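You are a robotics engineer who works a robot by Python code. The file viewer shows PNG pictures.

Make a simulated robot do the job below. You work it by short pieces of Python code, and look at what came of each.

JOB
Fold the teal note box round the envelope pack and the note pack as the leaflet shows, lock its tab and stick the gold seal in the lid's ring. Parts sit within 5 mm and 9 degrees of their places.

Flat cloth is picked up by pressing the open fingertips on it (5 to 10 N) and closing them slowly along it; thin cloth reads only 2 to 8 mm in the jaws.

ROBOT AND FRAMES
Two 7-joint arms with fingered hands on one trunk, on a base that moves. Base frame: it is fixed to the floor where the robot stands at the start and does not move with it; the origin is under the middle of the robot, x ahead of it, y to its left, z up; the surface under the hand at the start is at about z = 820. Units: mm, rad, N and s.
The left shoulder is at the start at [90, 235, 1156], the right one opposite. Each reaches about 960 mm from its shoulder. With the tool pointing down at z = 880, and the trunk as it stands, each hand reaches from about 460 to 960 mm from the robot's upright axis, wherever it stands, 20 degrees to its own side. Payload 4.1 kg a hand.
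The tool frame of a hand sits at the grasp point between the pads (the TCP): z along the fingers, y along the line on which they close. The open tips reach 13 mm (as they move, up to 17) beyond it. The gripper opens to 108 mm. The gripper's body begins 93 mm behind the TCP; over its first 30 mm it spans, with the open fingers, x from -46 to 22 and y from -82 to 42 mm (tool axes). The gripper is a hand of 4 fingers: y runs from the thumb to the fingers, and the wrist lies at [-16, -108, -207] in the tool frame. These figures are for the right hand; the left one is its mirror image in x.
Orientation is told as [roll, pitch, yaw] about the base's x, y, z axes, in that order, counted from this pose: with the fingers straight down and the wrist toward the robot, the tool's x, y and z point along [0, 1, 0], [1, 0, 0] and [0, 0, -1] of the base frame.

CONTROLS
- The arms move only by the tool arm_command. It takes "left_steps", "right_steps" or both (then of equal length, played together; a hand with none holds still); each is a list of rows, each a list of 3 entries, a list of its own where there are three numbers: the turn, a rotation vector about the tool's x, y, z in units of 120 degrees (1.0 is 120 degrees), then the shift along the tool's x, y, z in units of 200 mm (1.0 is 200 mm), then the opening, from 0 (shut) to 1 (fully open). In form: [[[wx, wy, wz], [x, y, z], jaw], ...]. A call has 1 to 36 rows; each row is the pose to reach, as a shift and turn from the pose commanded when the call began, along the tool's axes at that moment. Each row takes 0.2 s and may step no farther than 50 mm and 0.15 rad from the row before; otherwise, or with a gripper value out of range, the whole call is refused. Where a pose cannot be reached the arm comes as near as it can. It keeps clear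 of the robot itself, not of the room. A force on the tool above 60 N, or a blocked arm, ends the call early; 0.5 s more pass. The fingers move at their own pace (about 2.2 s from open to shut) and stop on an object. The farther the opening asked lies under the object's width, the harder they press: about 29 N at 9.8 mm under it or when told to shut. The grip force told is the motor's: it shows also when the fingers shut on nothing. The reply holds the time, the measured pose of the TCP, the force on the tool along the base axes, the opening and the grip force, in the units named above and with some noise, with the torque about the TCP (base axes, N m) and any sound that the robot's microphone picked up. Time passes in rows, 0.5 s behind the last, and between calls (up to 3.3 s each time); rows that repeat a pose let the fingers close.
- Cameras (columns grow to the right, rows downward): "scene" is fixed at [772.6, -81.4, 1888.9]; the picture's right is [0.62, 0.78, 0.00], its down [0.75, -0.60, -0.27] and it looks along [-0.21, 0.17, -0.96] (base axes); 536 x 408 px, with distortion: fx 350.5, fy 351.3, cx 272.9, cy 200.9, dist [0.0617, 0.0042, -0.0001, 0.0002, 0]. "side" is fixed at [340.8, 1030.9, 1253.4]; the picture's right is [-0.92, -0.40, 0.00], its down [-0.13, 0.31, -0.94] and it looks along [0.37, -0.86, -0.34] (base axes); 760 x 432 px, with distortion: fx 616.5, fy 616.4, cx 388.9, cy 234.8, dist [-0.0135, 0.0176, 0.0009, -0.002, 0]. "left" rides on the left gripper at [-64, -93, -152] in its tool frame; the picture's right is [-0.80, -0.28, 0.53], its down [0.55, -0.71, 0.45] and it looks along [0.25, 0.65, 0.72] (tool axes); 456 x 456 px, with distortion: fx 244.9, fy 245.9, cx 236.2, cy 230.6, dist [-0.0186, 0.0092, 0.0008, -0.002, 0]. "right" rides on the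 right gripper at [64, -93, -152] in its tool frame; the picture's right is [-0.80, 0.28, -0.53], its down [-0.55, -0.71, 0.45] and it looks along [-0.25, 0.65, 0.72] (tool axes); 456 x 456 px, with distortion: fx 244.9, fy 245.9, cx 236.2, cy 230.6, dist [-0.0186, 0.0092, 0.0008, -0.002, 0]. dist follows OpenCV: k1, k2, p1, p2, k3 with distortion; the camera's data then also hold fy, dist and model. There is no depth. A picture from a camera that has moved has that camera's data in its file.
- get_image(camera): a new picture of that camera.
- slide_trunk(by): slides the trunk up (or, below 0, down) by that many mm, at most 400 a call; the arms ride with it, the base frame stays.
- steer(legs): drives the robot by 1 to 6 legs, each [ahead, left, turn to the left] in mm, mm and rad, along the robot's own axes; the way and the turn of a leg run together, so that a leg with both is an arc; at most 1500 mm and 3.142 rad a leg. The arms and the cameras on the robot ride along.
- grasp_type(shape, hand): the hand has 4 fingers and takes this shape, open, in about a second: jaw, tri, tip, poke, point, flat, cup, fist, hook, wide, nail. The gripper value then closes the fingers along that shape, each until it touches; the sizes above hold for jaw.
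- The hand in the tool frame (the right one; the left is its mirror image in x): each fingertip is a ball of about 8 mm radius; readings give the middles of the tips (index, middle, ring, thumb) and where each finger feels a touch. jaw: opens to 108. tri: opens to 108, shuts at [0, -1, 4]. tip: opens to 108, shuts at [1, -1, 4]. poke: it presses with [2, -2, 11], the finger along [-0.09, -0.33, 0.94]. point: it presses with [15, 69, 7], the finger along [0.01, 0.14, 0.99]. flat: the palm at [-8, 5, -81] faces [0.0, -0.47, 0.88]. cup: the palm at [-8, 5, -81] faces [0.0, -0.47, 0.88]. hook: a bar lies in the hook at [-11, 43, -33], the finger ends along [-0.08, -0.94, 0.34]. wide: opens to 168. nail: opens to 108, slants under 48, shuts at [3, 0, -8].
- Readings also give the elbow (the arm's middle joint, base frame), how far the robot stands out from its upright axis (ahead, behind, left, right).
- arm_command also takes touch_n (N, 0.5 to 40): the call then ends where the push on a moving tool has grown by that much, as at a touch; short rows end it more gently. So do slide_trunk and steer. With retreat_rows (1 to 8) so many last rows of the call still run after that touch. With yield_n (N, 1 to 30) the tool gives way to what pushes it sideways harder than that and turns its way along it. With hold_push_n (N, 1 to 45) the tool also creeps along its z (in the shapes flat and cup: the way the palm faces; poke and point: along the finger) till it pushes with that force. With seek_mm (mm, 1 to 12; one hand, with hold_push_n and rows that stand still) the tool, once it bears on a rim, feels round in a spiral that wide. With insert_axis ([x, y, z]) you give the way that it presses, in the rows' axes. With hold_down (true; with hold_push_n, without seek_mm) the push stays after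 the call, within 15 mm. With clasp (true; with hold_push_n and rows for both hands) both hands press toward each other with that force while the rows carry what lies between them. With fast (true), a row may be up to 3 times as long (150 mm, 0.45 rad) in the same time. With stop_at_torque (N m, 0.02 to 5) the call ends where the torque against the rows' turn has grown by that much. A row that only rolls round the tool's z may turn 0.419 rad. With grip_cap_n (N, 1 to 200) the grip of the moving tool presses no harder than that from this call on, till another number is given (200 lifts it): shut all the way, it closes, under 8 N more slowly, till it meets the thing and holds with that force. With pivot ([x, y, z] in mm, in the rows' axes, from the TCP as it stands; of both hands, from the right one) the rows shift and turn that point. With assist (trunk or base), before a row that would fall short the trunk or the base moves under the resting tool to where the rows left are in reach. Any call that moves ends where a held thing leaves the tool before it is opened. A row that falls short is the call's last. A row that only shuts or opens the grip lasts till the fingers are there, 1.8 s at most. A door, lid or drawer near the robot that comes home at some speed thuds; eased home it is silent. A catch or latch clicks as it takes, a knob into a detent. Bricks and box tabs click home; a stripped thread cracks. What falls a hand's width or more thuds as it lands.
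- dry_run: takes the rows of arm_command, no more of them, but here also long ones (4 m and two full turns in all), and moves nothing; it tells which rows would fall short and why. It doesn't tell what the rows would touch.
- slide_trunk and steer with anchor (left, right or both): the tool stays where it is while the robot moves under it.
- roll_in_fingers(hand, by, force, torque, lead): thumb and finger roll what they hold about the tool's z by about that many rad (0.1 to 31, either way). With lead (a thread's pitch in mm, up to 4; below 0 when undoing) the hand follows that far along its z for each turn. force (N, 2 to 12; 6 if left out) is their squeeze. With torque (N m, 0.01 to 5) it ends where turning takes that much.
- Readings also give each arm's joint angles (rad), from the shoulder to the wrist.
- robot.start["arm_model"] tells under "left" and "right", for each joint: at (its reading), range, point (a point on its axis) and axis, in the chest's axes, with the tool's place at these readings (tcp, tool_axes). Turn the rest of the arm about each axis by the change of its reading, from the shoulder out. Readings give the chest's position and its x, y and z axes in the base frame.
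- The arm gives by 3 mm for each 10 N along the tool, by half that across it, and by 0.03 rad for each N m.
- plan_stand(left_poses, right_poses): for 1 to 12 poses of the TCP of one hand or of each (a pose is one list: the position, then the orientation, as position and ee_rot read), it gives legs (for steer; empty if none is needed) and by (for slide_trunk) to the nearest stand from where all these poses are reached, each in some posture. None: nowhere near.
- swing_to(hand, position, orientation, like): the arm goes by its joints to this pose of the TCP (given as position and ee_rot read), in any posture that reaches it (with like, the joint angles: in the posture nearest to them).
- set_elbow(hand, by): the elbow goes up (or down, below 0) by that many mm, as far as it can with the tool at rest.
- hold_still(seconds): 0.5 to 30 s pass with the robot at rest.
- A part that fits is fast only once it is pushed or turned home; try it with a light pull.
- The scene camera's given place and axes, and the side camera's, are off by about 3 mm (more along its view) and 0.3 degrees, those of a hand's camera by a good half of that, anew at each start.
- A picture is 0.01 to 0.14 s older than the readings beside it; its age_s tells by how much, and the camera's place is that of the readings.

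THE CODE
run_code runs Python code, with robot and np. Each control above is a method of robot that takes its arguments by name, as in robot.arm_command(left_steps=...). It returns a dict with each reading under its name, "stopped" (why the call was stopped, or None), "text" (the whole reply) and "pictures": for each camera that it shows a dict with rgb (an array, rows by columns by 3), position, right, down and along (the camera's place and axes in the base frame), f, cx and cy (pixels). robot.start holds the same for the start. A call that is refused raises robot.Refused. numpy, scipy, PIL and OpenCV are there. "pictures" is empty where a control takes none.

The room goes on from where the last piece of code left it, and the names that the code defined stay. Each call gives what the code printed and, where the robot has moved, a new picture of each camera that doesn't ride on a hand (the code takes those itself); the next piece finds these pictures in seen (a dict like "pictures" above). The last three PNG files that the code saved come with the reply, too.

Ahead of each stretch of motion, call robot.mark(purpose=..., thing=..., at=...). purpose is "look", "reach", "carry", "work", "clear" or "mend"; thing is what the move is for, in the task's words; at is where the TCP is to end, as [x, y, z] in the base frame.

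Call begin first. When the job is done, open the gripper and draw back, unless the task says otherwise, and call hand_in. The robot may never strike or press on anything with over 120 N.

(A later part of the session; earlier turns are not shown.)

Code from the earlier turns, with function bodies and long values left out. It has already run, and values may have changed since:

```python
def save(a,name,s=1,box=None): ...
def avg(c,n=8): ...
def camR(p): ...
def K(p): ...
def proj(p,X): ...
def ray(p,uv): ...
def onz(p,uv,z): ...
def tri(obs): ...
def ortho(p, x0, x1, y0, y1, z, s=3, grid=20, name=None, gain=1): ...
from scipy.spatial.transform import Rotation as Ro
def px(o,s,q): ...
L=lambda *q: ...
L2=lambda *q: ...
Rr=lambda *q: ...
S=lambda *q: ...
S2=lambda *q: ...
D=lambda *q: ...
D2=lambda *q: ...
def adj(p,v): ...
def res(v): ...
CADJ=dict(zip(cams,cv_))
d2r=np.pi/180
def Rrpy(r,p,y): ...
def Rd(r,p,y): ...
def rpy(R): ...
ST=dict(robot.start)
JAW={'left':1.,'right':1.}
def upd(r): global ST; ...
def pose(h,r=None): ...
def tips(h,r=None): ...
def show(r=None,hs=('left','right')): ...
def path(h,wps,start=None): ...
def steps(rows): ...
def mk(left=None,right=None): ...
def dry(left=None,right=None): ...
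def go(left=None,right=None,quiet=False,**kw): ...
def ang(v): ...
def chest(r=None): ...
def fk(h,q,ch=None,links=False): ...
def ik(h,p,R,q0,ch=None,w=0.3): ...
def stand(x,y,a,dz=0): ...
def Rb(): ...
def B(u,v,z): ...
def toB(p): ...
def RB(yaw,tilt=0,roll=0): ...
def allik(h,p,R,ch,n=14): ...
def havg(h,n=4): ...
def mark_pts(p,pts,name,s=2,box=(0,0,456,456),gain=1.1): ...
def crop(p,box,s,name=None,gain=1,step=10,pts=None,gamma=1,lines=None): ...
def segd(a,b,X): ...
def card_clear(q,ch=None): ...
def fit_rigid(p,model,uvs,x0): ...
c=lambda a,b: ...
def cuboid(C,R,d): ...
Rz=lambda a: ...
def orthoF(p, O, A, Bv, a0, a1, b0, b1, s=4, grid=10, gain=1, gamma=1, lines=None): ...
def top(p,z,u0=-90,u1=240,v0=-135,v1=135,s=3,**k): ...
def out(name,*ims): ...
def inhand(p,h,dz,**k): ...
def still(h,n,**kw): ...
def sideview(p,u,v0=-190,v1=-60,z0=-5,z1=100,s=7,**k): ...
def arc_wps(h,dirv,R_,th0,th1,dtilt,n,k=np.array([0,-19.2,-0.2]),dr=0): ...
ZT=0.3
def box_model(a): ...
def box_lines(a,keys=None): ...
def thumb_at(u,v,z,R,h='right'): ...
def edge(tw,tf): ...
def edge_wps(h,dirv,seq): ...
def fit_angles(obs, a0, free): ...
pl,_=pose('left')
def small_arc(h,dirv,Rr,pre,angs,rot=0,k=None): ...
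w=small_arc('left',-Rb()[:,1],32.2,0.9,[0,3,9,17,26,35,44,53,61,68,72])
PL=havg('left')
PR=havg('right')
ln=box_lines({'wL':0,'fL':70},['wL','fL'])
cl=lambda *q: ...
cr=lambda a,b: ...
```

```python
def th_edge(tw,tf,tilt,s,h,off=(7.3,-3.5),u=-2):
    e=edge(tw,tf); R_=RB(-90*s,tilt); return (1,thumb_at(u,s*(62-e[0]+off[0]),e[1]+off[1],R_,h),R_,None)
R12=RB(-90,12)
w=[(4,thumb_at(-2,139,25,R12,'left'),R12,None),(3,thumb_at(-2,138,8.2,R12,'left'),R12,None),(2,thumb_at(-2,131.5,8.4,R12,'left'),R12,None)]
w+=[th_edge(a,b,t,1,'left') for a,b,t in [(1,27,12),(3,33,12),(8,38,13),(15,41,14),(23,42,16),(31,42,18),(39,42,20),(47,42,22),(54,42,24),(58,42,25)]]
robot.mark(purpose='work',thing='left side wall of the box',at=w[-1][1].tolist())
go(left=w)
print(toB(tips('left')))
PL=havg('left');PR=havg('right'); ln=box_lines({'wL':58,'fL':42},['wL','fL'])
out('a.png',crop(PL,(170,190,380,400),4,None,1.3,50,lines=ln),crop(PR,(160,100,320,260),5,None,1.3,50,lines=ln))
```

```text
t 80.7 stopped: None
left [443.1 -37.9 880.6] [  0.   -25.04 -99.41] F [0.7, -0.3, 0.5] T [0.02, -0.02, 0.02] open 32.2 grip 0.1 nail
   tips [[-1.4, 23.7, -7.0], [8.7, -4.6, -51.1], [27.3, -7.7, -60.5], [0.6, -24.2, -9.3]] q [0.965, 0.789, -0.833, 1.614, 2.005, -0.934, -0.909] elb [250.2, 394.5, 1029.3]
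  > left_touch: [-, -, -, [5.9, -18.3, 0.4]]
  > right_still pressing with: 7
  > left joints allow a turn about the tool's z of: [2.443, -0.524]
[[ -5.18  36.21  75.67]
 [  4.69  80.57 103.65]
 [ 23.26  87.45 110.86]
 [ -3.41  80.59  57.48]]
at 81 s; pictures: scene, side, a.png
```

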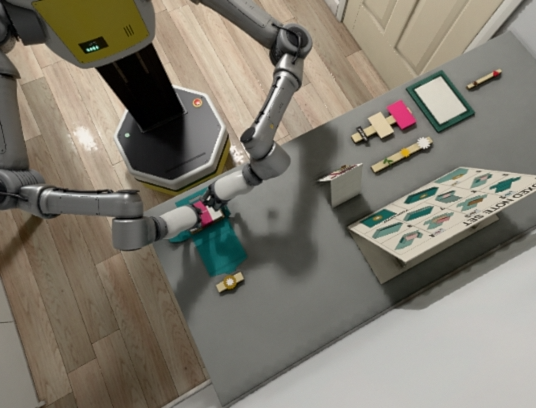

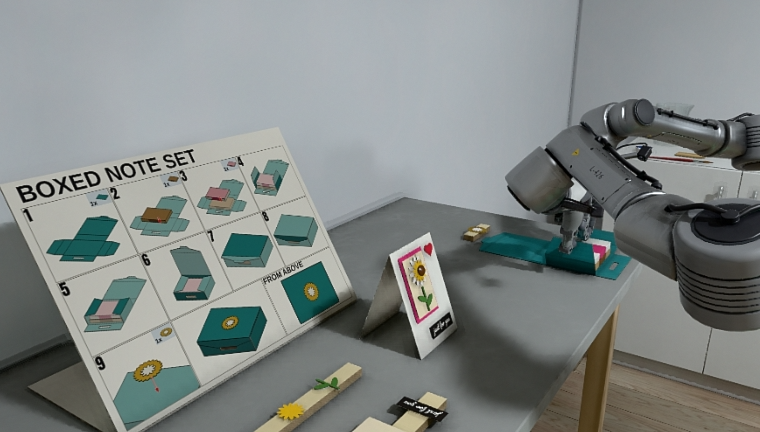

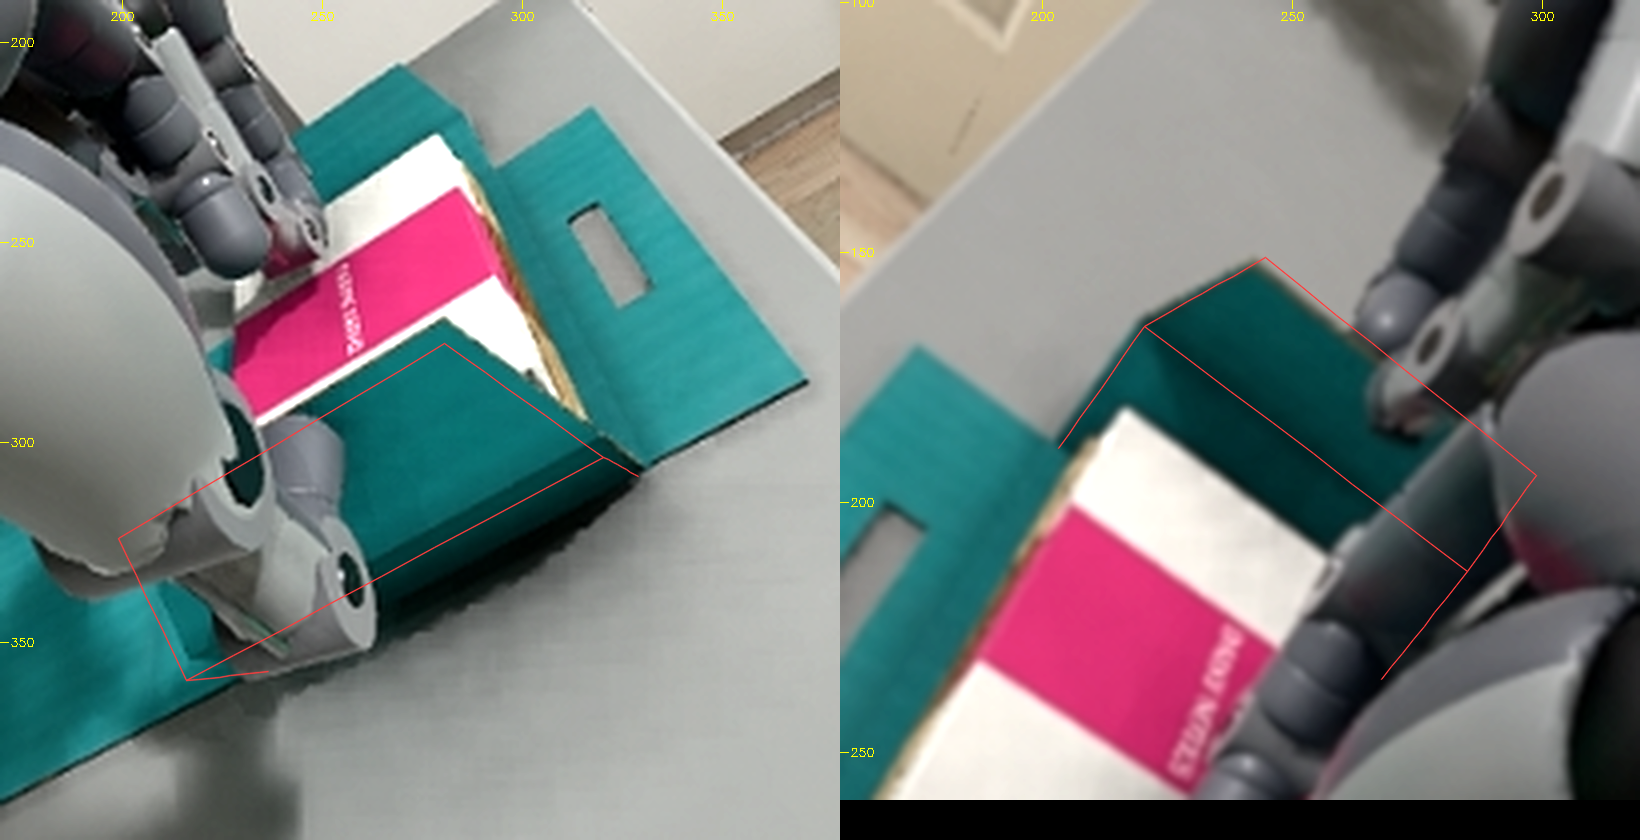

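```python
pl,Rl=pose('left');pr,Rr_=pose('right')
RLp=RB(-90,32);RRp=RB(90,32)
robot.mark(purpose='reach',thing='both side walls of the box',at=B(0,-150,55).tolist())
go(left=[(3,pl+Rb()@[0,8,17],None,None),(6,B(0,145,72),RLp,None)],right=[(3,pr+Rb()@[0,-6,26],None,None),(6,B(0,-148,60),RRp,None)],quiet=True)
upd(robot.grasp_type(shape='poke',hand='left')); upd(robot.grasp_type(shape='poke',hand='right')); JAW.update(left=1.,right=1.); show()
print(toB(tips('left')),toB(tips('right')))
PL=havg('left');PR=havg('right'); ln=box_lines({'wL':35,'fL':20,'wR':12,'fR':23})
out('a.png',crop(PL,(120,80,400,400),3,None,1.3,50,lines=ln,pts=np.r_[tips('left'),tips('right')]),crop(PR,(60,80,340,400),3,None,1.3,50,lines=ln,pts=np.r_[tips('left'),tips('right')]))
```

```text
t 86.9 stopped: None
left [462.   47.4 891.5] [ -0.17 -32.03 -99.58] F [0.6, 0.8, -0.4] T [-0.01, 0.02, 0.01] open 0.2 grip 0.1 poke
   tips [[-3.0, -2.4, 2.8], [9.3, -4.8, -51.0], [27.0, -7.2, -58.5], [-6.4, -4.3, -43.7]] q [0.855, 0.881, -0.661, 1.51, 2.224, -1.098, -1.145] elb [222.3, 433.7, 1018.2]
right [ 413.3 -238.5  877.6] [  0.   -32.09  80.16] F [0.3, 0.3, -0.3] T [-0.01, 0.01, -0.02] open 0.1 grip 0.0 poke
   tips [[2.1, 6.9, 4.7], [-9.1, -4.1, -44.6], [-27.1, -7.1, -57.4], [7.0, -0.2, -41.2]] q [0.726, 0.75, -0.403, 1.504, 2.012, -1.271, -1.075] elb [52.0, -485.9, 965.6]
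[[ -2.63 142.54  66.56]
 [  9.77 173.12 110.87]
 [ 27.48 179.14 115.91]
 [ -5.94 168.81 104.98]] [[  -1.53 -139.68   55.98]
 [   9.58 -175.21   91.91]
 [  27.56 -184.6   101.16]
 [  -6.51 -170.06   91.1 ]]
at 87 s; pictures: scene, side, a.png
```

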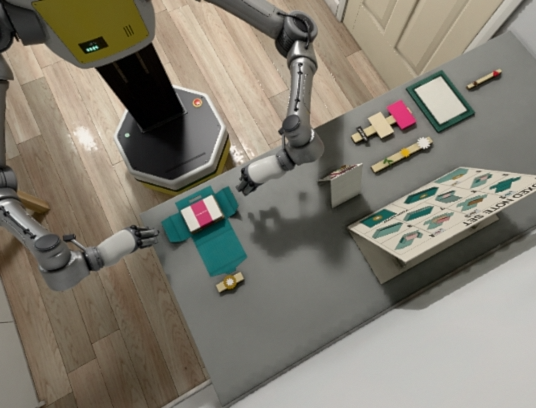

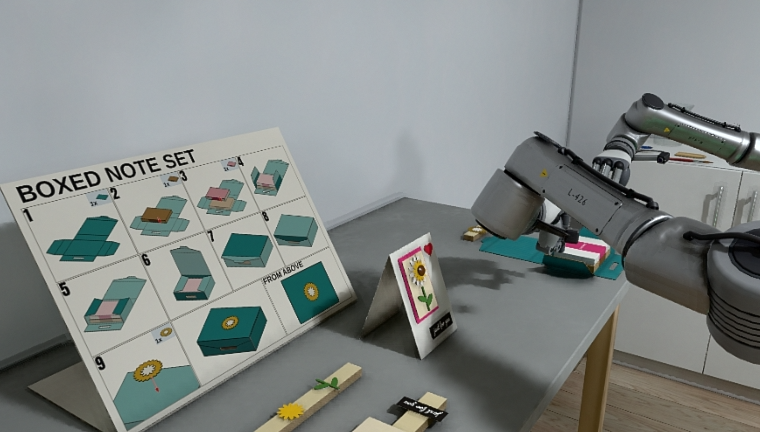

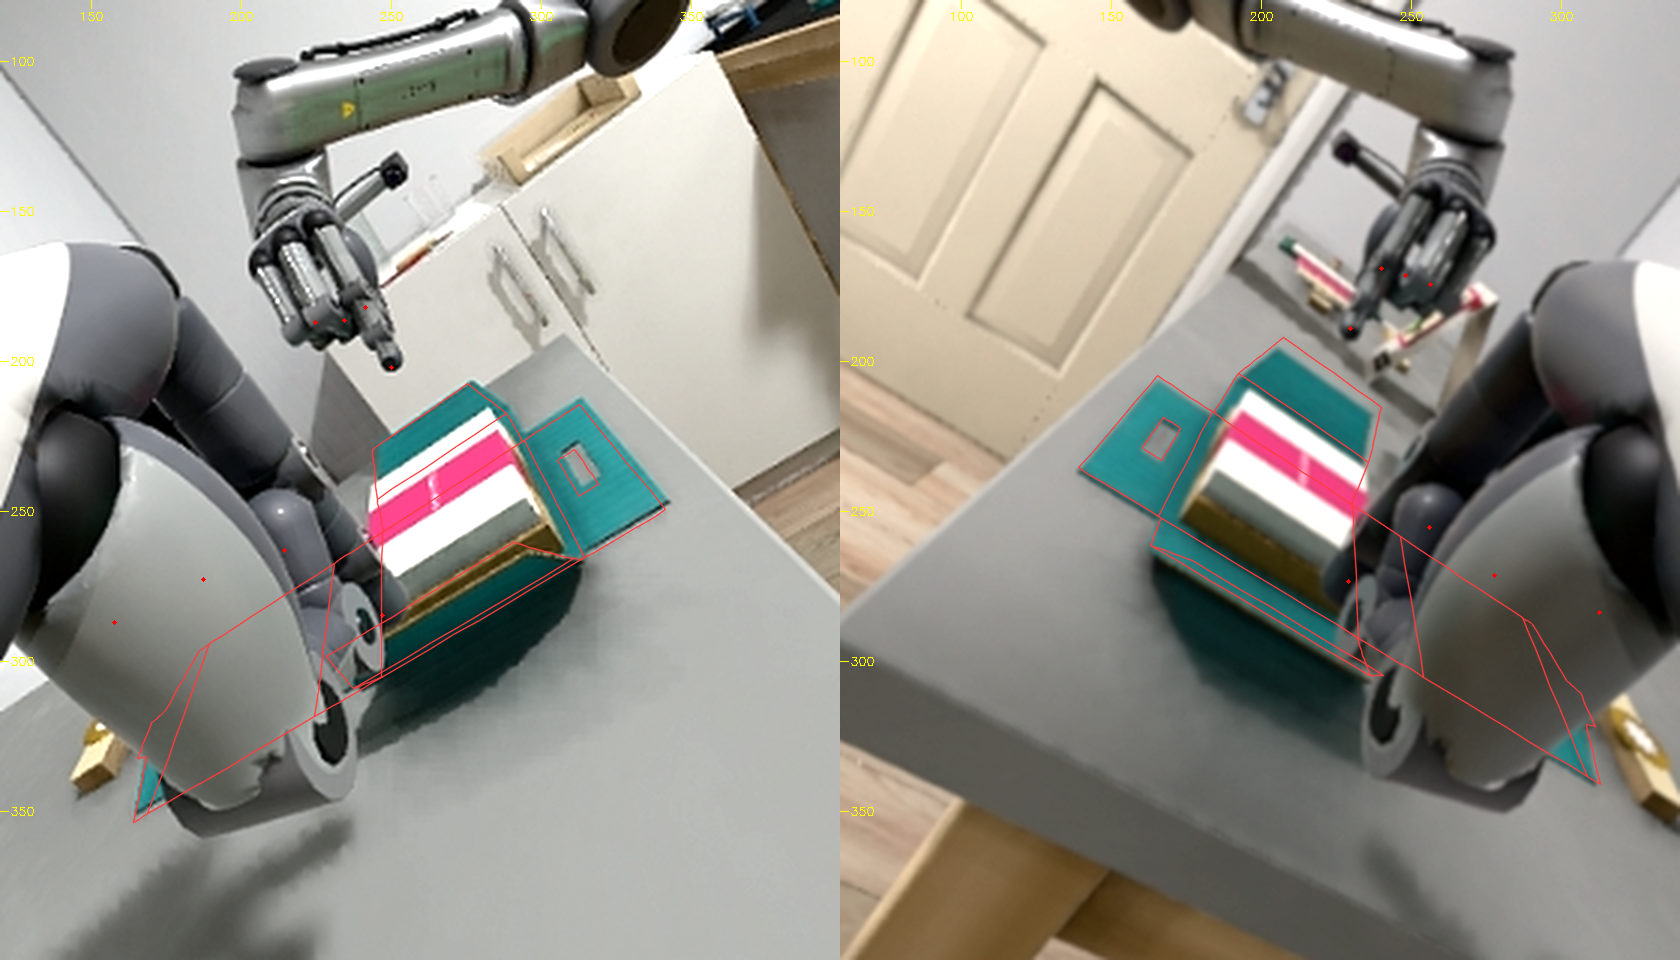

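```python
PD=adj(avg('side'),CADJ['side']);PS=adj(avg('scene'),CADJ['scene'])
out('a.png',crop(PL,(230,190,350,310),7,None,1.5,10),crop(PR,(130,180,250,300),7,None,1.5,10))
out('b.png',crop(PD,(530,215,640,290),8,None,1.8,10),crop(PS,(155,175,250,255),8,None,1.5,10))
```

```text
at 87 s; pictures: a.png, b.png
```

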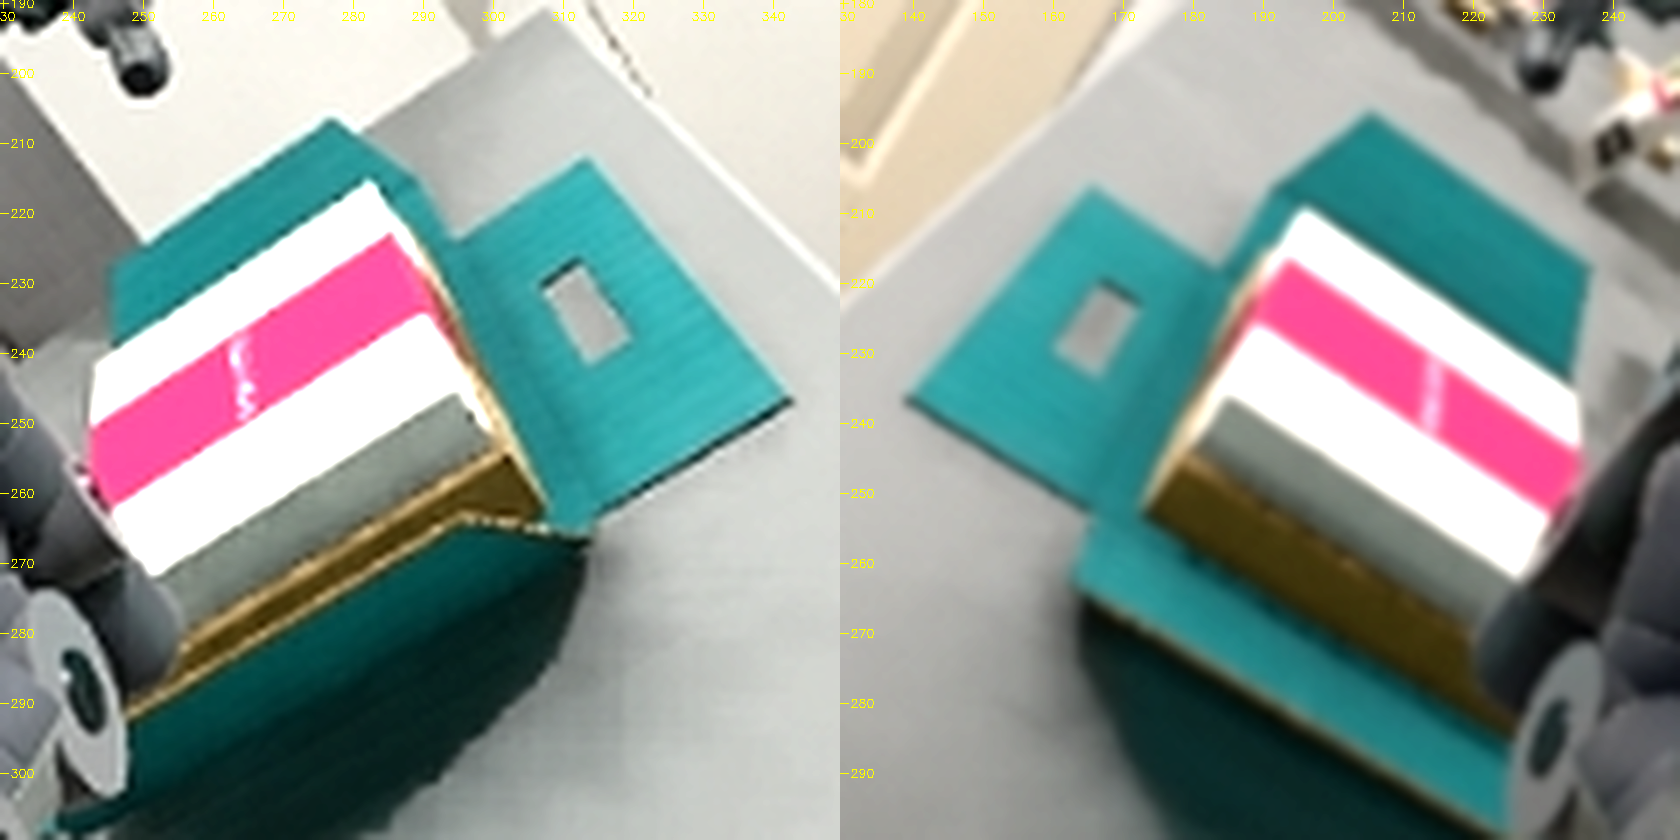

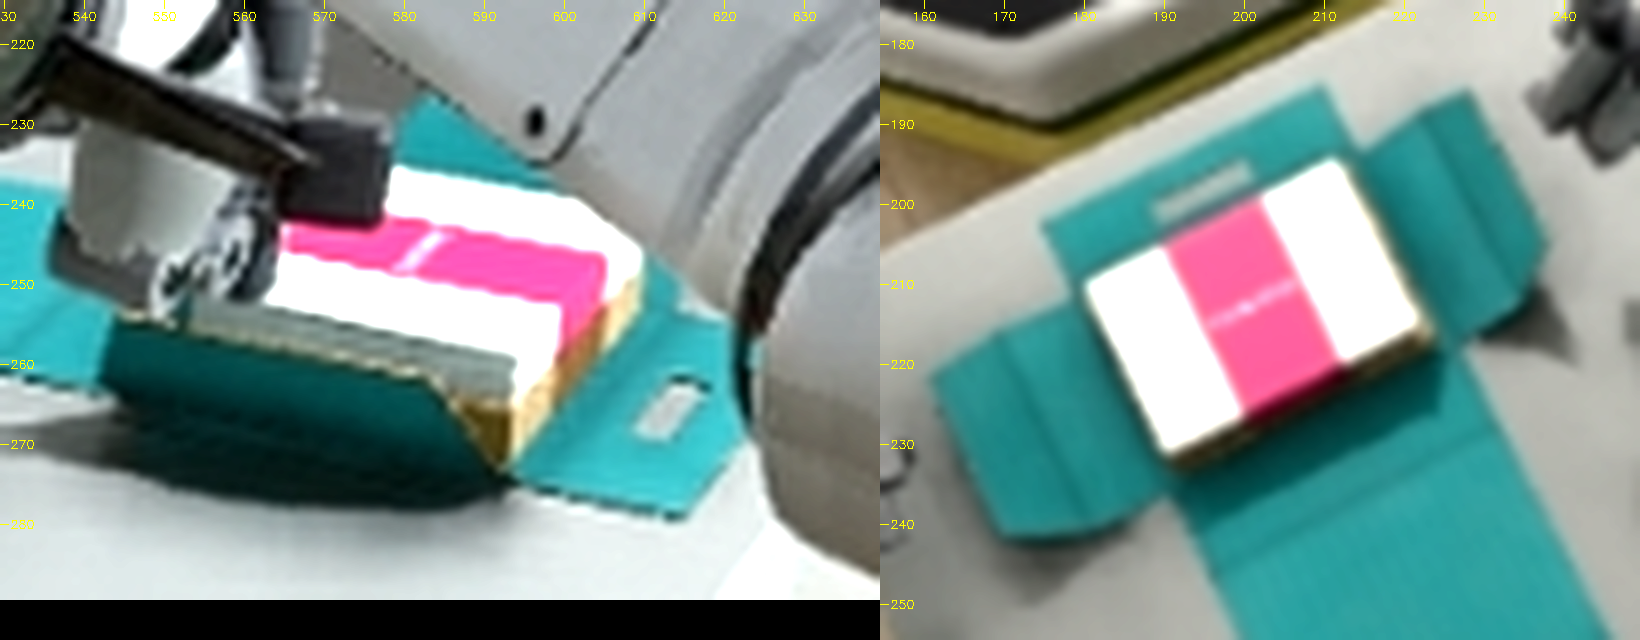

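```python
cl=lambda *q:px((230,190),7,q); cr=lambda a,b:px((130,180),7,(a-840,b)); cd=lambda *q:px((530,215),8,q); cs=lambda a,b:px((155,175),8,(a-880,b))
print(fit_angles([(PL,cl(463,517),'fL',2),(PL,cl(588,541),'fL',3),(PR,cr(1372,110),'fL',2),(PR,cr(1276,188),'fL',3),(PR,cr(1594,266),'fL',1),(PD,cd(424,376),'fL',2),(PD,cd(113,315),'fL',1),(PS,cs(1468,88),'fL',2),(PS,cs(1550,243),'fL',1),(PS,cs(1422,114),'fL',3)],{},['wL','fL']))
print(fit_angles([(PL,cl(332,117),'fR',2),(PL,cl(418,182),'fR',3),(PL,cl(108,268),'fR',1),(PR,cr(1075,580),'fR',3),(PS,cs(928,378),'fR',2),(PS,cs(1003,535),'fR',1),(PS,cs(997,331),'fR',3),(PD,cd(423,94),'fR',1)],{},['wR','fR']))
```

```text
({'wL': np.float64(29.0), 'fL': np.float64(22.1)}, array([-1.9,  2.4, -0.8,  2. ,  0.7, -1.7, -0.2, -1.4,  1.2, -1.1,  1.2, -0. , -0.1, -0.7,  0.2, -0.3,  0.4, -0.4, -0.3, -0.7]))
({'wR': np.float64(11.8), 'fR': np.float64(22.7)}, array([-1.4,  1.4, -0.8,  1.8, -1.2,  1.6, -0.1, -1. ,  0.1, -0.2,  0.3,  0.4,  0.1,  0.1, -0.4, -0.3]))
at 87 s; pictures: none, as the robot has not moved
```

```python
PK={'right':np.array([3.,-2.4,2.8]),'left':np.array([-3.,-2.4,2.8])}
def poke_at(h,u,v,z,R): return B(u,v,z)-R@PK[h]
def side_c(tw,tf,d=17.5):
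    a=(tw+tf)*d2r
    if tw+tf<77:
        e=edge(tw,tf); return 62-e[0]+5.5,e[1]-15
    return 62+31.5*np.cos(tw*d2r)+d*np.cos(a)+9.3*np.sin(a),ZT+31.5*np.sin(tw*d2r)+d*np.sin(a)-9.3*np.cos(a)
def sw(h,n,w,z,R=None,u=0):
    s=1 if h=='left' else -1; R=(RLp if s>0 else RRp) if R is None else R
    return (n,poke_at(h,u,s*w,z,R),R,None)
common=[(45,32),(56,35),(68,38),(80,41),(92,43),(101,45),(106,46)]
rw=[sw('right',4,137,20),sw('right',2,128,10.5),sw('right',2,*side_c(16,25)),sw('right',2,*side_c(32,29))]+[sw('right',2 if i==0 else 1,*side_c(*c)) for i,c in enumerate(common)]
lw=[sw('left',5,134,34),sw('left',3,122,26),sw('left',2,*side_c(32,27))]+[sw('left',2 if i==0 else 1,*side_c(*c)) for i,c in enumerate(common)]
print([np.round(side_c(*c),1) for c in [(16,25),(32,29)]+common])
q=np.array(ST['left_joint angles'])
for w_ in lw[:3]: q,e=ik('left',w_[1],w_[2],q); print(card_clear(q),fk('left',q,links=True)[2][3:,2])
dry(left=lw,right=rw)
```

```text
[array([122.5,  15.2]), array([110.1,  30.4]), array([97.3, 37.5]), array([88.6, 44.1]), array([77.9, 48.9]), array([66.4, 51.1]), array([55.1, 50.7]), array([46.7, 48.7]), array([42.2, 47. ])]
[405, 309, 107, 107, 125] [1002.36 1003.25  977.24  957.46]
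[401, 306, 109, 109, 131] [997.48 997.12 969.24 949.46]
[398, 306, 114, 114, 140] [998.34 998.84 973.05 953.27]
{'left_steps': (18, array([11.73,  0.  ])), 'right_steps': (18, array([11.73,  0.  ]))}
every row is in reach
left fingertips at the last pose, as now bent (base frame): [[445.0, -49.0, 869.0], [463.0, -21.0, 914.0], [481.0, -17.0, 920.0], [447.0, -22.0, 908.0]]
right fingertips at the last pose, as now bent (base frame): [[432.0, -125.0, 872.0], [437.0, -162.0, 909.0], [453.0, -173.0, 917.0], [422.0, -154.0, 907.0]]
at 87 s; pictures: scene, side
```

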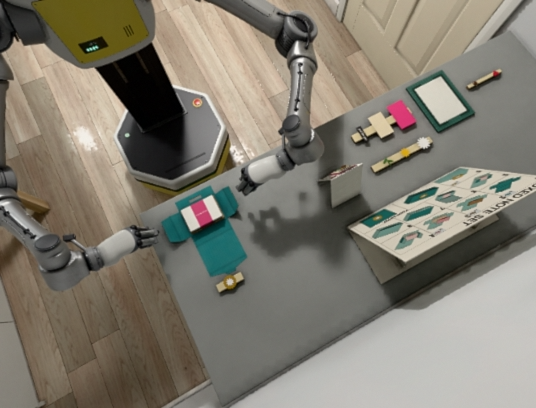

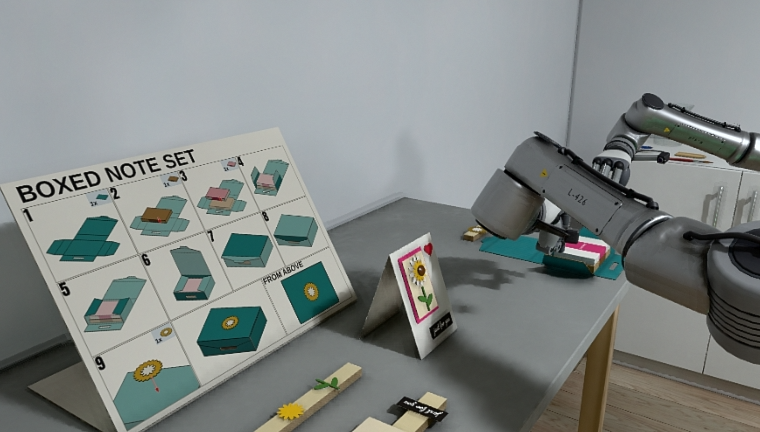

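```python
robot.mark(purpose='work',thing='both side walls of the box',at=rw[-1][1].tolist())
go(left=lw,right=rw)
r=upd(robot.hold_still(seconds=1.0)); print(r['left_mean force'],r['right_mean force'],r.get('left_touch'),r.get('right_touch'))
print(toB(tips('left'))[0],toB(tips('right'))[0])
def snap(a,keys=None,bl=(120,110,400,400),br=(60,110,340,400),fix=True):
    global PL,PR,PD,PS
    PL=havg('left');PR=havg('right'); ln=box_lines(a,keys) if a is not None else None
    out('a.png',crop(PL,bl,3,None,1.3,50,lines=ln),crop(PR,br,3,None,1.3,50,lines=ln))
    if fix:
        PD=adj(avg('side',4),CADJ['side']);PS=adj(avg('scene',4),CADJ['scene'])
        out('b.png',crop(PD,(500,170,660,300),6,None,1.6,10,lines=ln),crop(PS,(150,165,260,295),6,None,1.3,10,lines=ln))
snap({'wL':106,'fL':46,'wR':106,'fR':46})
```

```text
t 91.1 stopped: None
left [448.3 -50.4 873.1] [ -0.17 -32.03 -99.58] F [-0.1, -0.2, 0.2] T [-0.01, 0.0, 0.01] open 0.2 grip 0.1 poke
   tips [[-1.8, -0.1, 3.6], [9.3, -4.8, -51.0], [27.0, -7.2, -58.5], [-6.4, -4.3, -43.7]] q [0.909, 0.733, -0.764, 1.531, 2.094, -0.946, -1.045] elb [241.6, 381.8, 1003.0]
right [ 432.5 -133.2  873.2] [  0.   -32.09  80.27] F [0.2, -0.3, -0.1] T [0.0, -0.03, 0.0] open 0.1 grip 0.0 poke
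   tips [[2.1, 1.0, 3.7], [-9.8, -3.7, -50.8], [-27.3, -6.7, -58.7], [5.4, -3.4, -44.5]] q [0.791, 0.62, -0.532, 1.552, 1.883, -1.112, -0.958] elb [88.0, -442.5, 953.2]
  > left_touch: [[-5.6, 5.5, 12.1], -, -, -]
  > right_touch: [[4.3, 5.5, 12.2], -, -, -]
  > left joints allow a turn about the tool's z of: [2.269, -0.524]
  > right joints allow a turn about the tool's z of: [3.491, -2.269]
[-0.13, 0.18, 0.29] [0.02, -0.21, 0.41] [[-5.3, 4.1, 11.9], None, None, None] [[6.1, 3.5, 10.6], None, None, None]
[ 1.63 41.57 48.6 ] [ -0.72 -40.86  48.29]
at 92 s; pictures: scene, side, a.png, b.png
```

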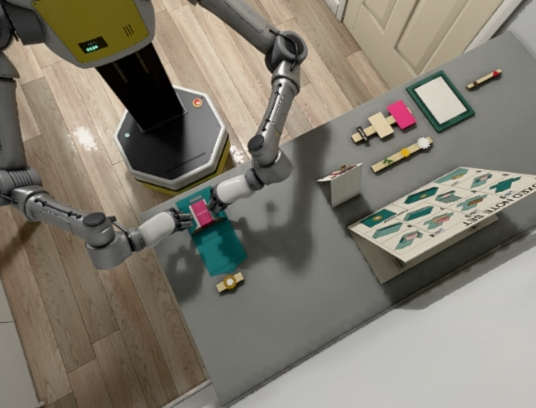

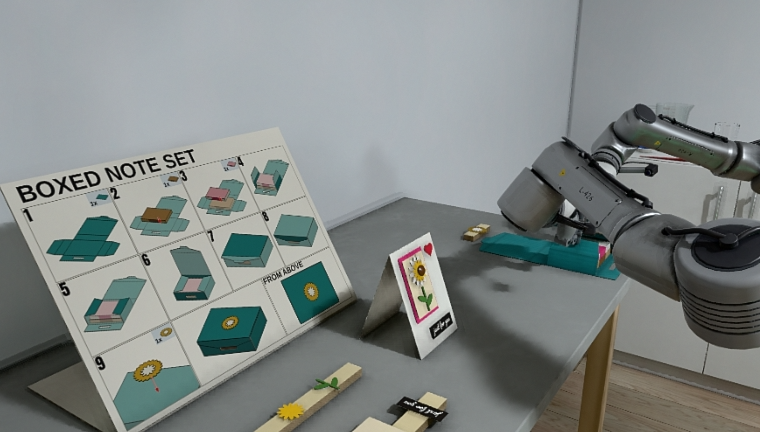

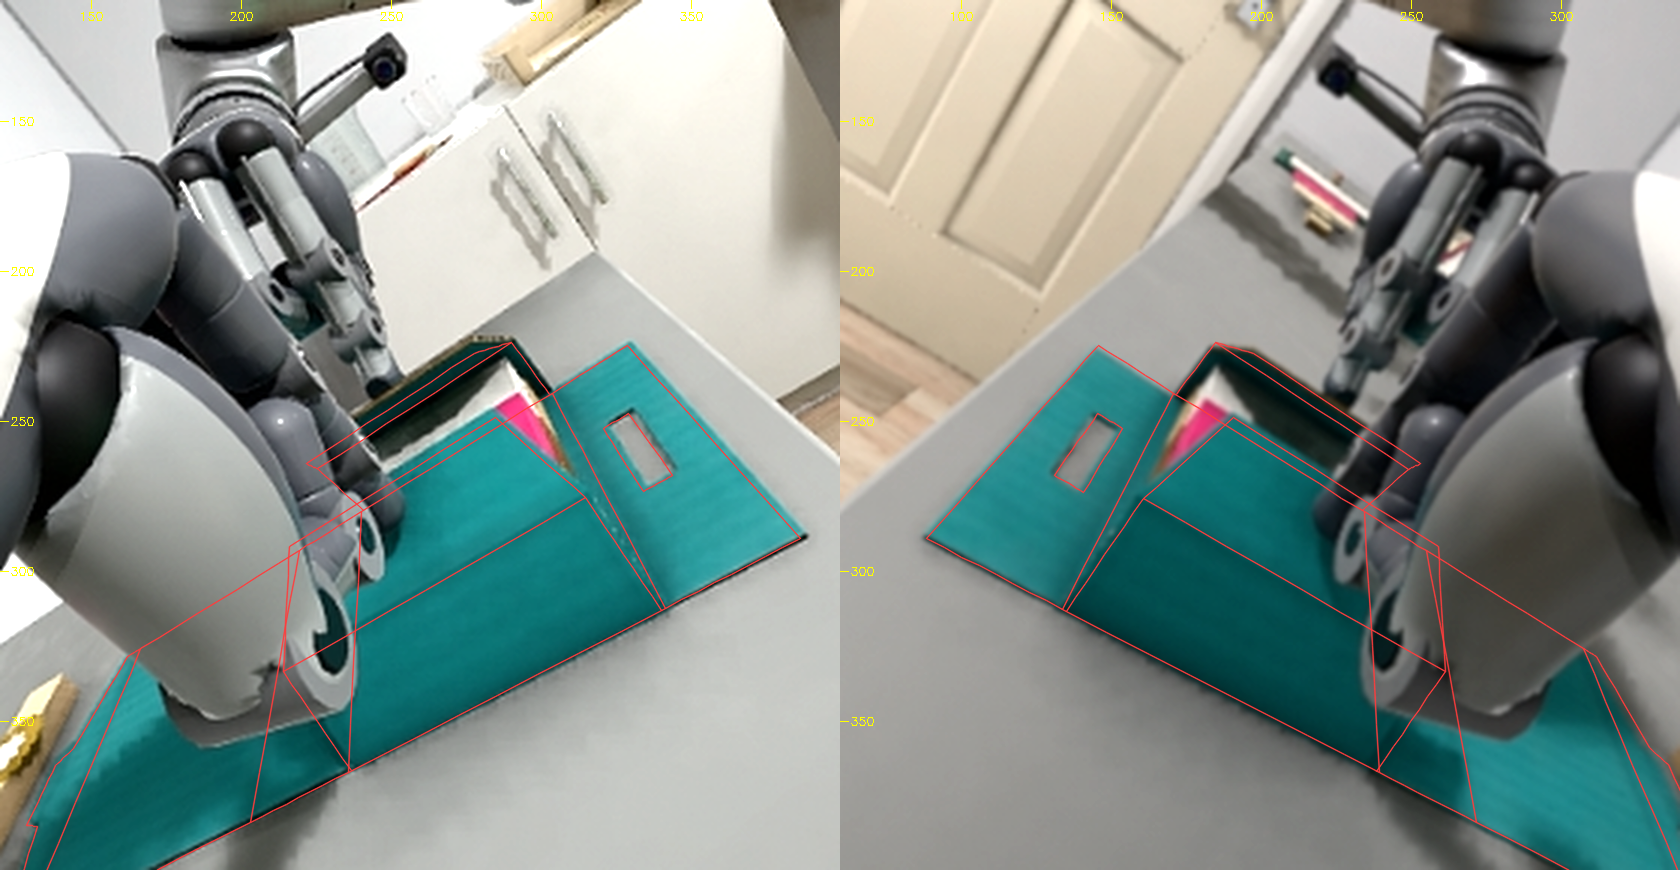

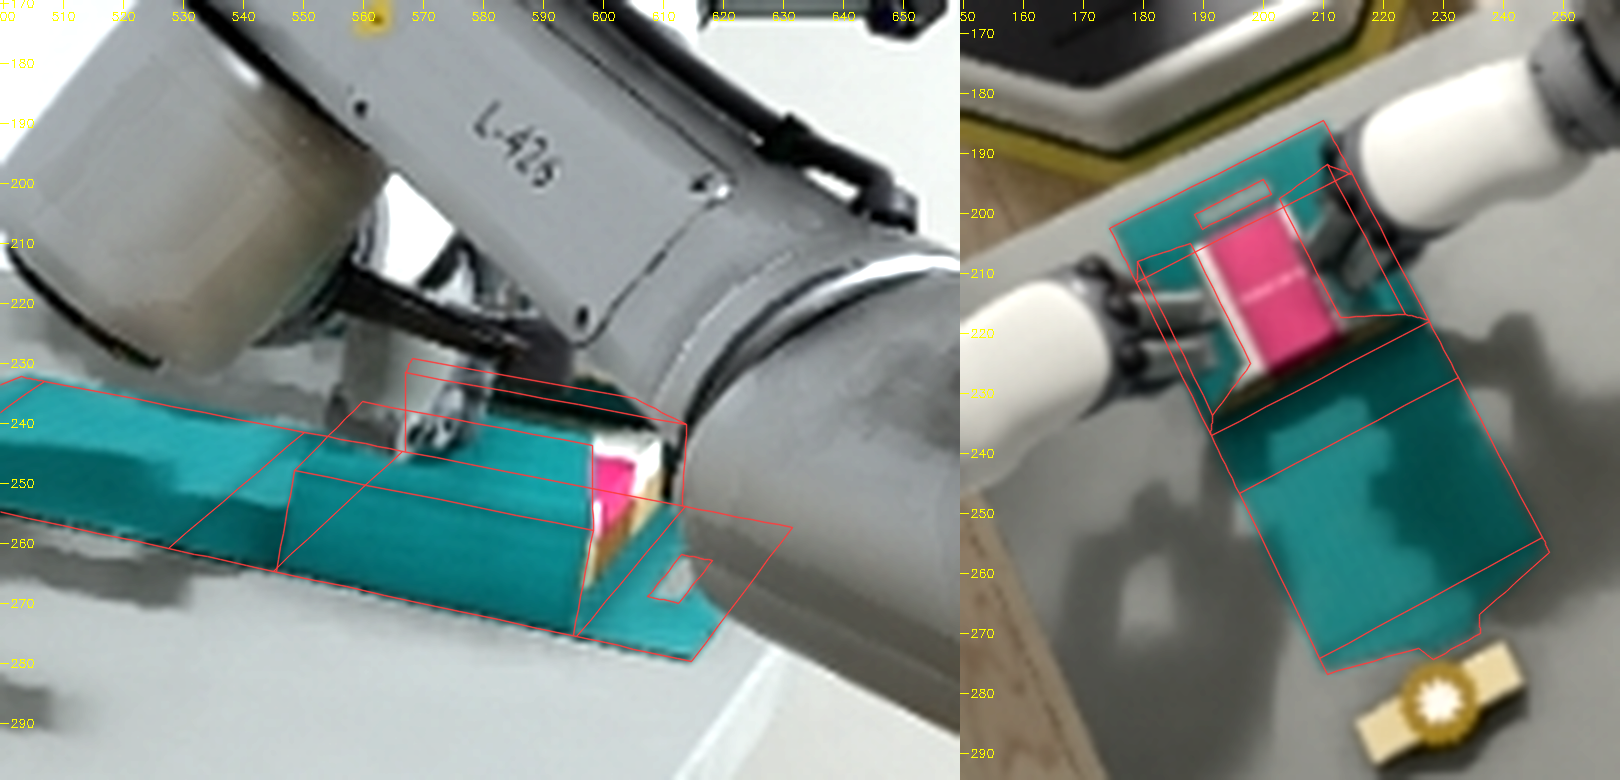

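```python
pl,_=pose('left');pr,_=pose('right')
def rel(p,s,dw,dz): return p+Rb()@[0,s*dw,dz]
seq=[(2,0.5,-5),(2,3,-9.5),(3,9,-10.3)]
robot.mark(purpose='work',thing='both side flaps of the box',at=rel(pr,-1,9,-10.3).tolist())
go(left=[(n,rel(pl,1,a,b),None,None) for n,a,b in seq],right=[(n,rel(pr,-1,a,b),None,None) for n,a,b in seq],touch_n=6)
print(toB(tips('left'))[0],toB(tips('right'))[0])
snap({'wL':88,'fL':100,'wR':88,'fR':100},['wL','fL','wR','fR'])
```

```text
t 94.0 stopped: None
left [449.8 -39.8 863. ] [ -0.17 -32.03 -99.58] F [0.7, 0.7, -0.2] T [0.01, -0.01, 0.01] open 0.2 grip 0.0 poke
   tips [[-4.2, -8.8, -1.5], [9.3, -4.8, -51.0], [27.0, -7.2, -58.5], [-6.4, -4.3, -43.7]] q [0.89, 0.733, -0.754, 1.513, 2.1, -0.962, -1.075] elb [240.0, 381.3, 996.7]
right [ 432.2 -141.7  862.3] [  0.   -32.09  80.16] F [-0.3, 0.1, 1.7] T [-0.01, 0.01, -0.01] open 0.1 grip 0.0 poke
   tips [[2.3, 1.7, 4.1], [-9.8, -3.7, -50.8], [-27.3, -6.7, -58.7], [6.4, -2.8, -43.7]] q [0.775, 0.621, -0.524, 1.532, 1.892, -1.124, -0.991] elb [83.2, -445.6, 948.8]
  > left_touch: [[-7.0, -6.7, 8.0], -, -, -]
  > right_touch: [[5.0, 4.6, 11.3], -, -, -]
  > left joints allow a turn about the tool's z of: [2.269, -0.524]
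  > right joints allow a turn about the tool's z of: [3.491, -2.269]
[-1.17 62.24 38.32] [  0.58 -45.8   38.43]
at 94 s; pictures: scene, side, a.png, b.png
```

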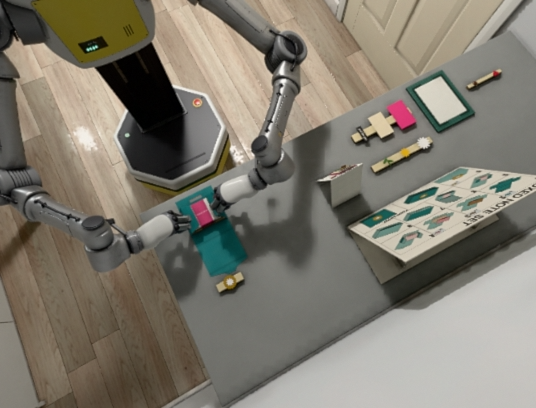

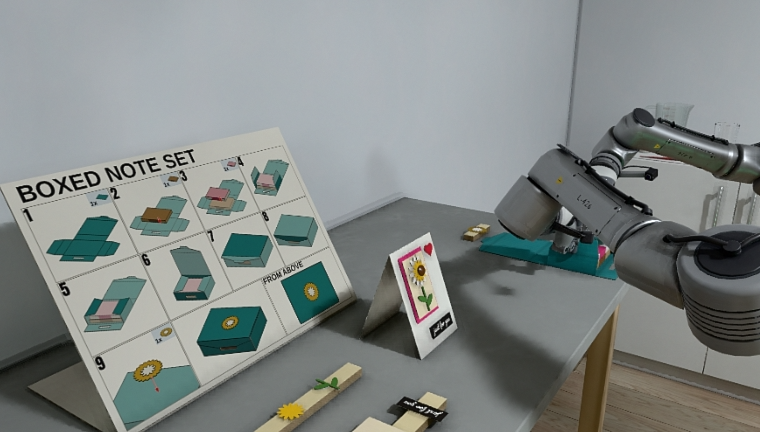

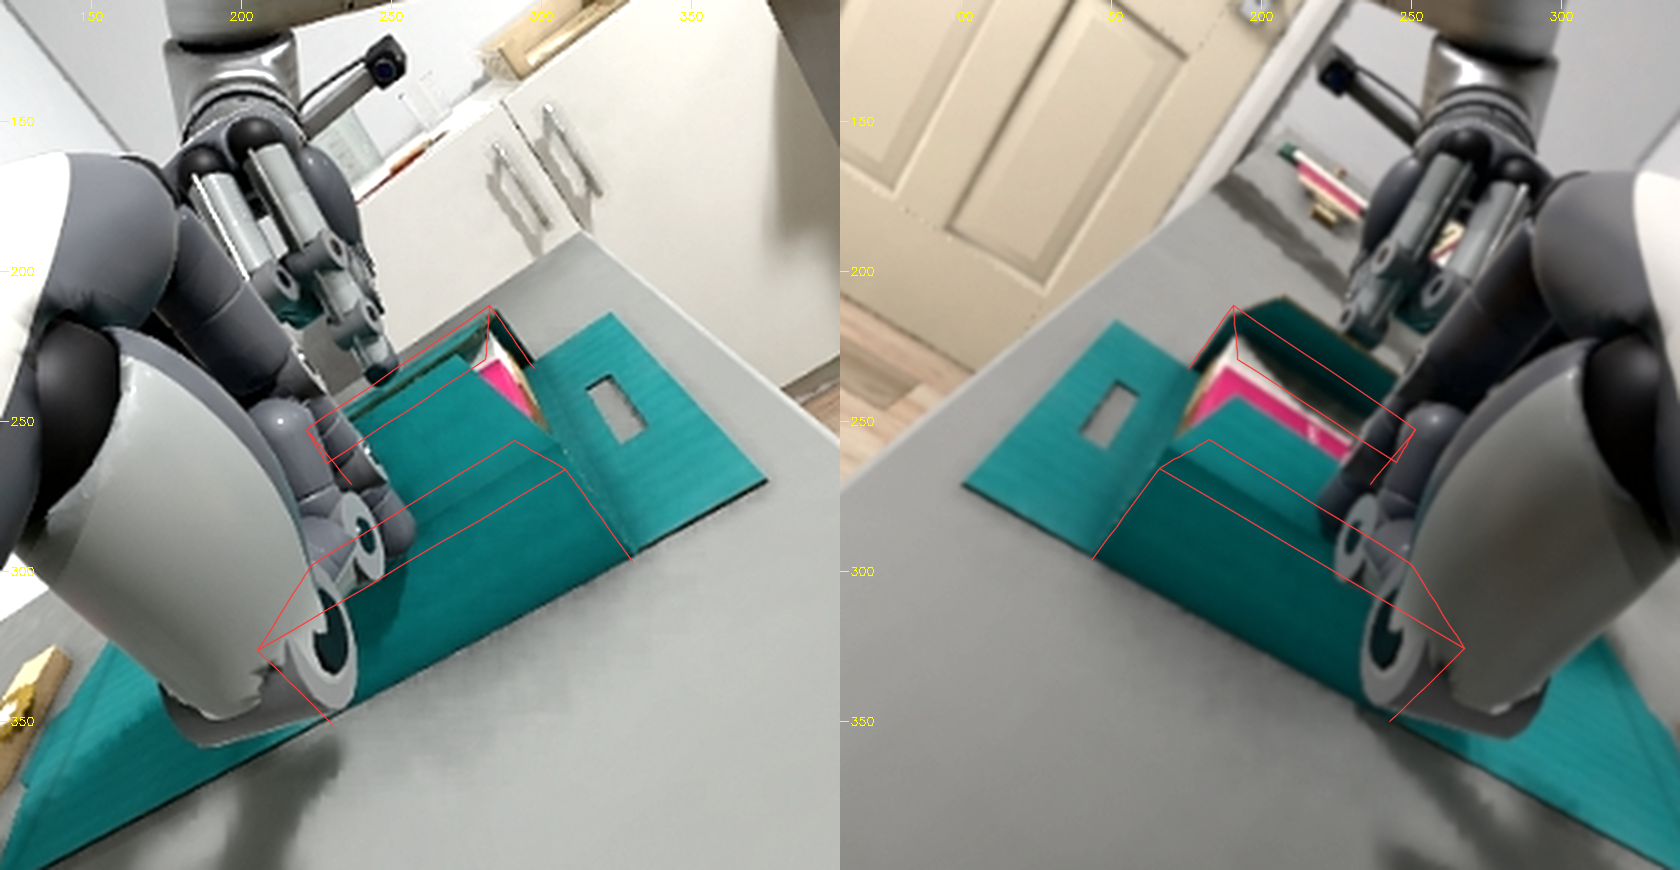

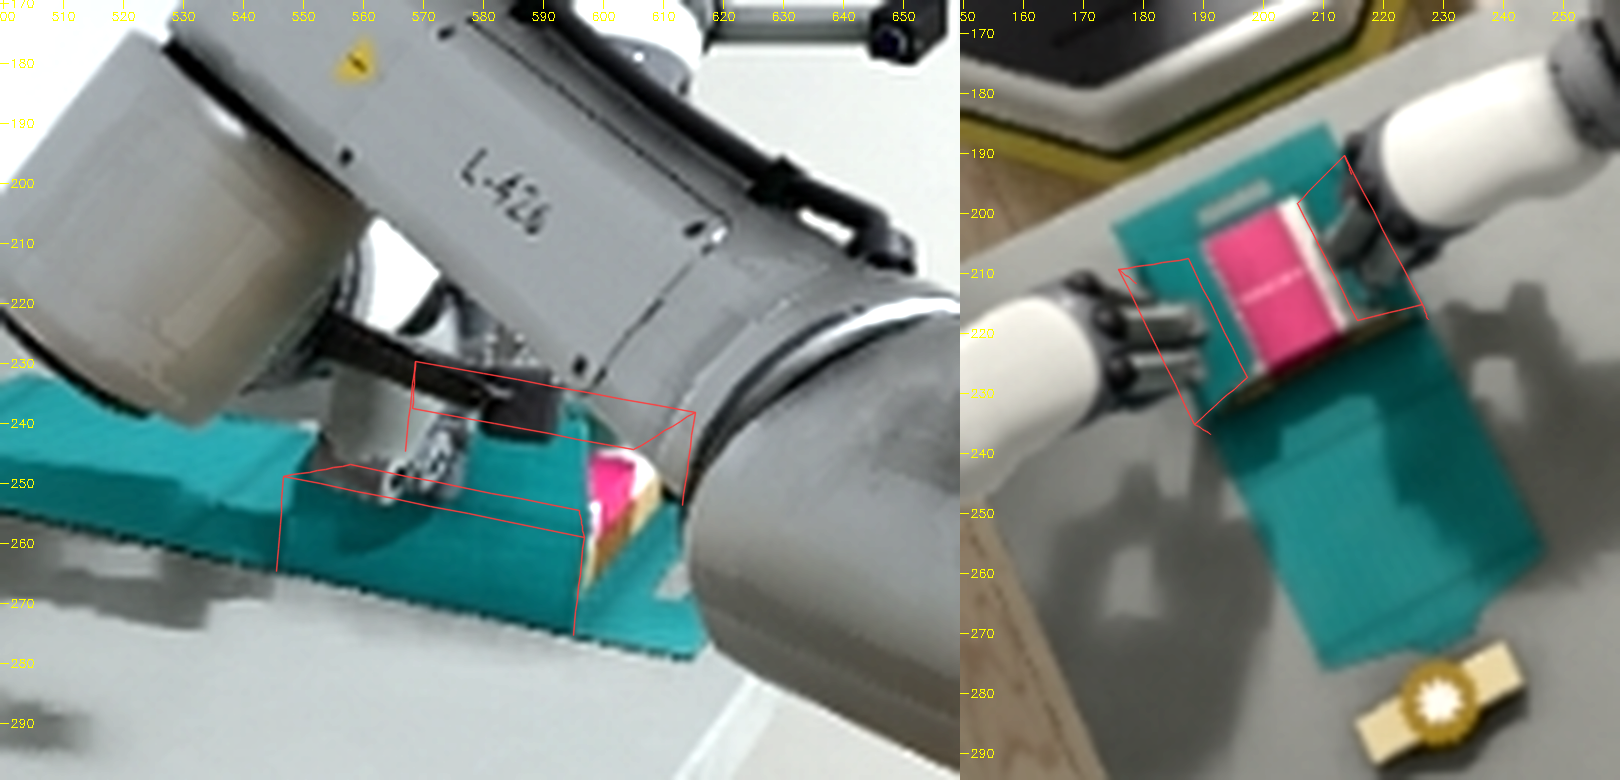

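```python
pl,_=pose('left');pr,_=pose('right')
robot.mark(purpose='mend',thing='both side flaps of the box',at=poke_at('left',0,48,72,RLp).tolist())
go(left=[sw('left',3,58,62),sw('left',2,50,74)],right=[sw('right',3,52,60),sw('right',2,50,74)])
print(toB(tips('left'))[0],toB(tips('right'))[0])
snap({'wL':85,'fL':35,'wR':85,'fR':55},['wL','fL','wR','fR'])
```

```text
t 95.6 stopped: None
left [448.1 -45.9 897.7] [  0.17 -31.91 -99.81] F [0.2, 0.3, 0.6] T [0.0, 0.03, -0.01] open 0.2 grip 0.1 poke
   tips [[-3.1, 1.1, 3.2], [9.3, -4.8, -51.0], [27.0, -7.2, -58.5], [-6.4, -4.3, -43.7]] q [0.939, 0.77, -0.766, 1.569, 2.112, -0.939, -1.007] elb [248.3, 389.8, 1017.2]
right [ 430.3 -143.1  899.1] [  0.11 -31.8   80.62] F [-0.5, -0.7, 0.4] T [0.0, -0.02, -0.02] open 0.1 grip 0.0 poke
   tips [[2.8, -0.3, 2.9], [-9.8, -3.7, -50.8], [-27.3, -6.7, -58.7], [6.4, -2.8, -43.7]] q [0.812, 0.648, -0.504, 1.574, 1.904, -1.141, -0.923] elb [86.5, -450.4, 963.1]
  > left joints allow a turn about the tool's z of: [2.443, -0.524]
  > right joints allow a turn about the tool's z of: [3.316, -2.443]
[-0.7  45.06 74.26] [ -1.58 -49.87  75.18]
at 96 s; pictures: scene, side, a.png, b.png
```

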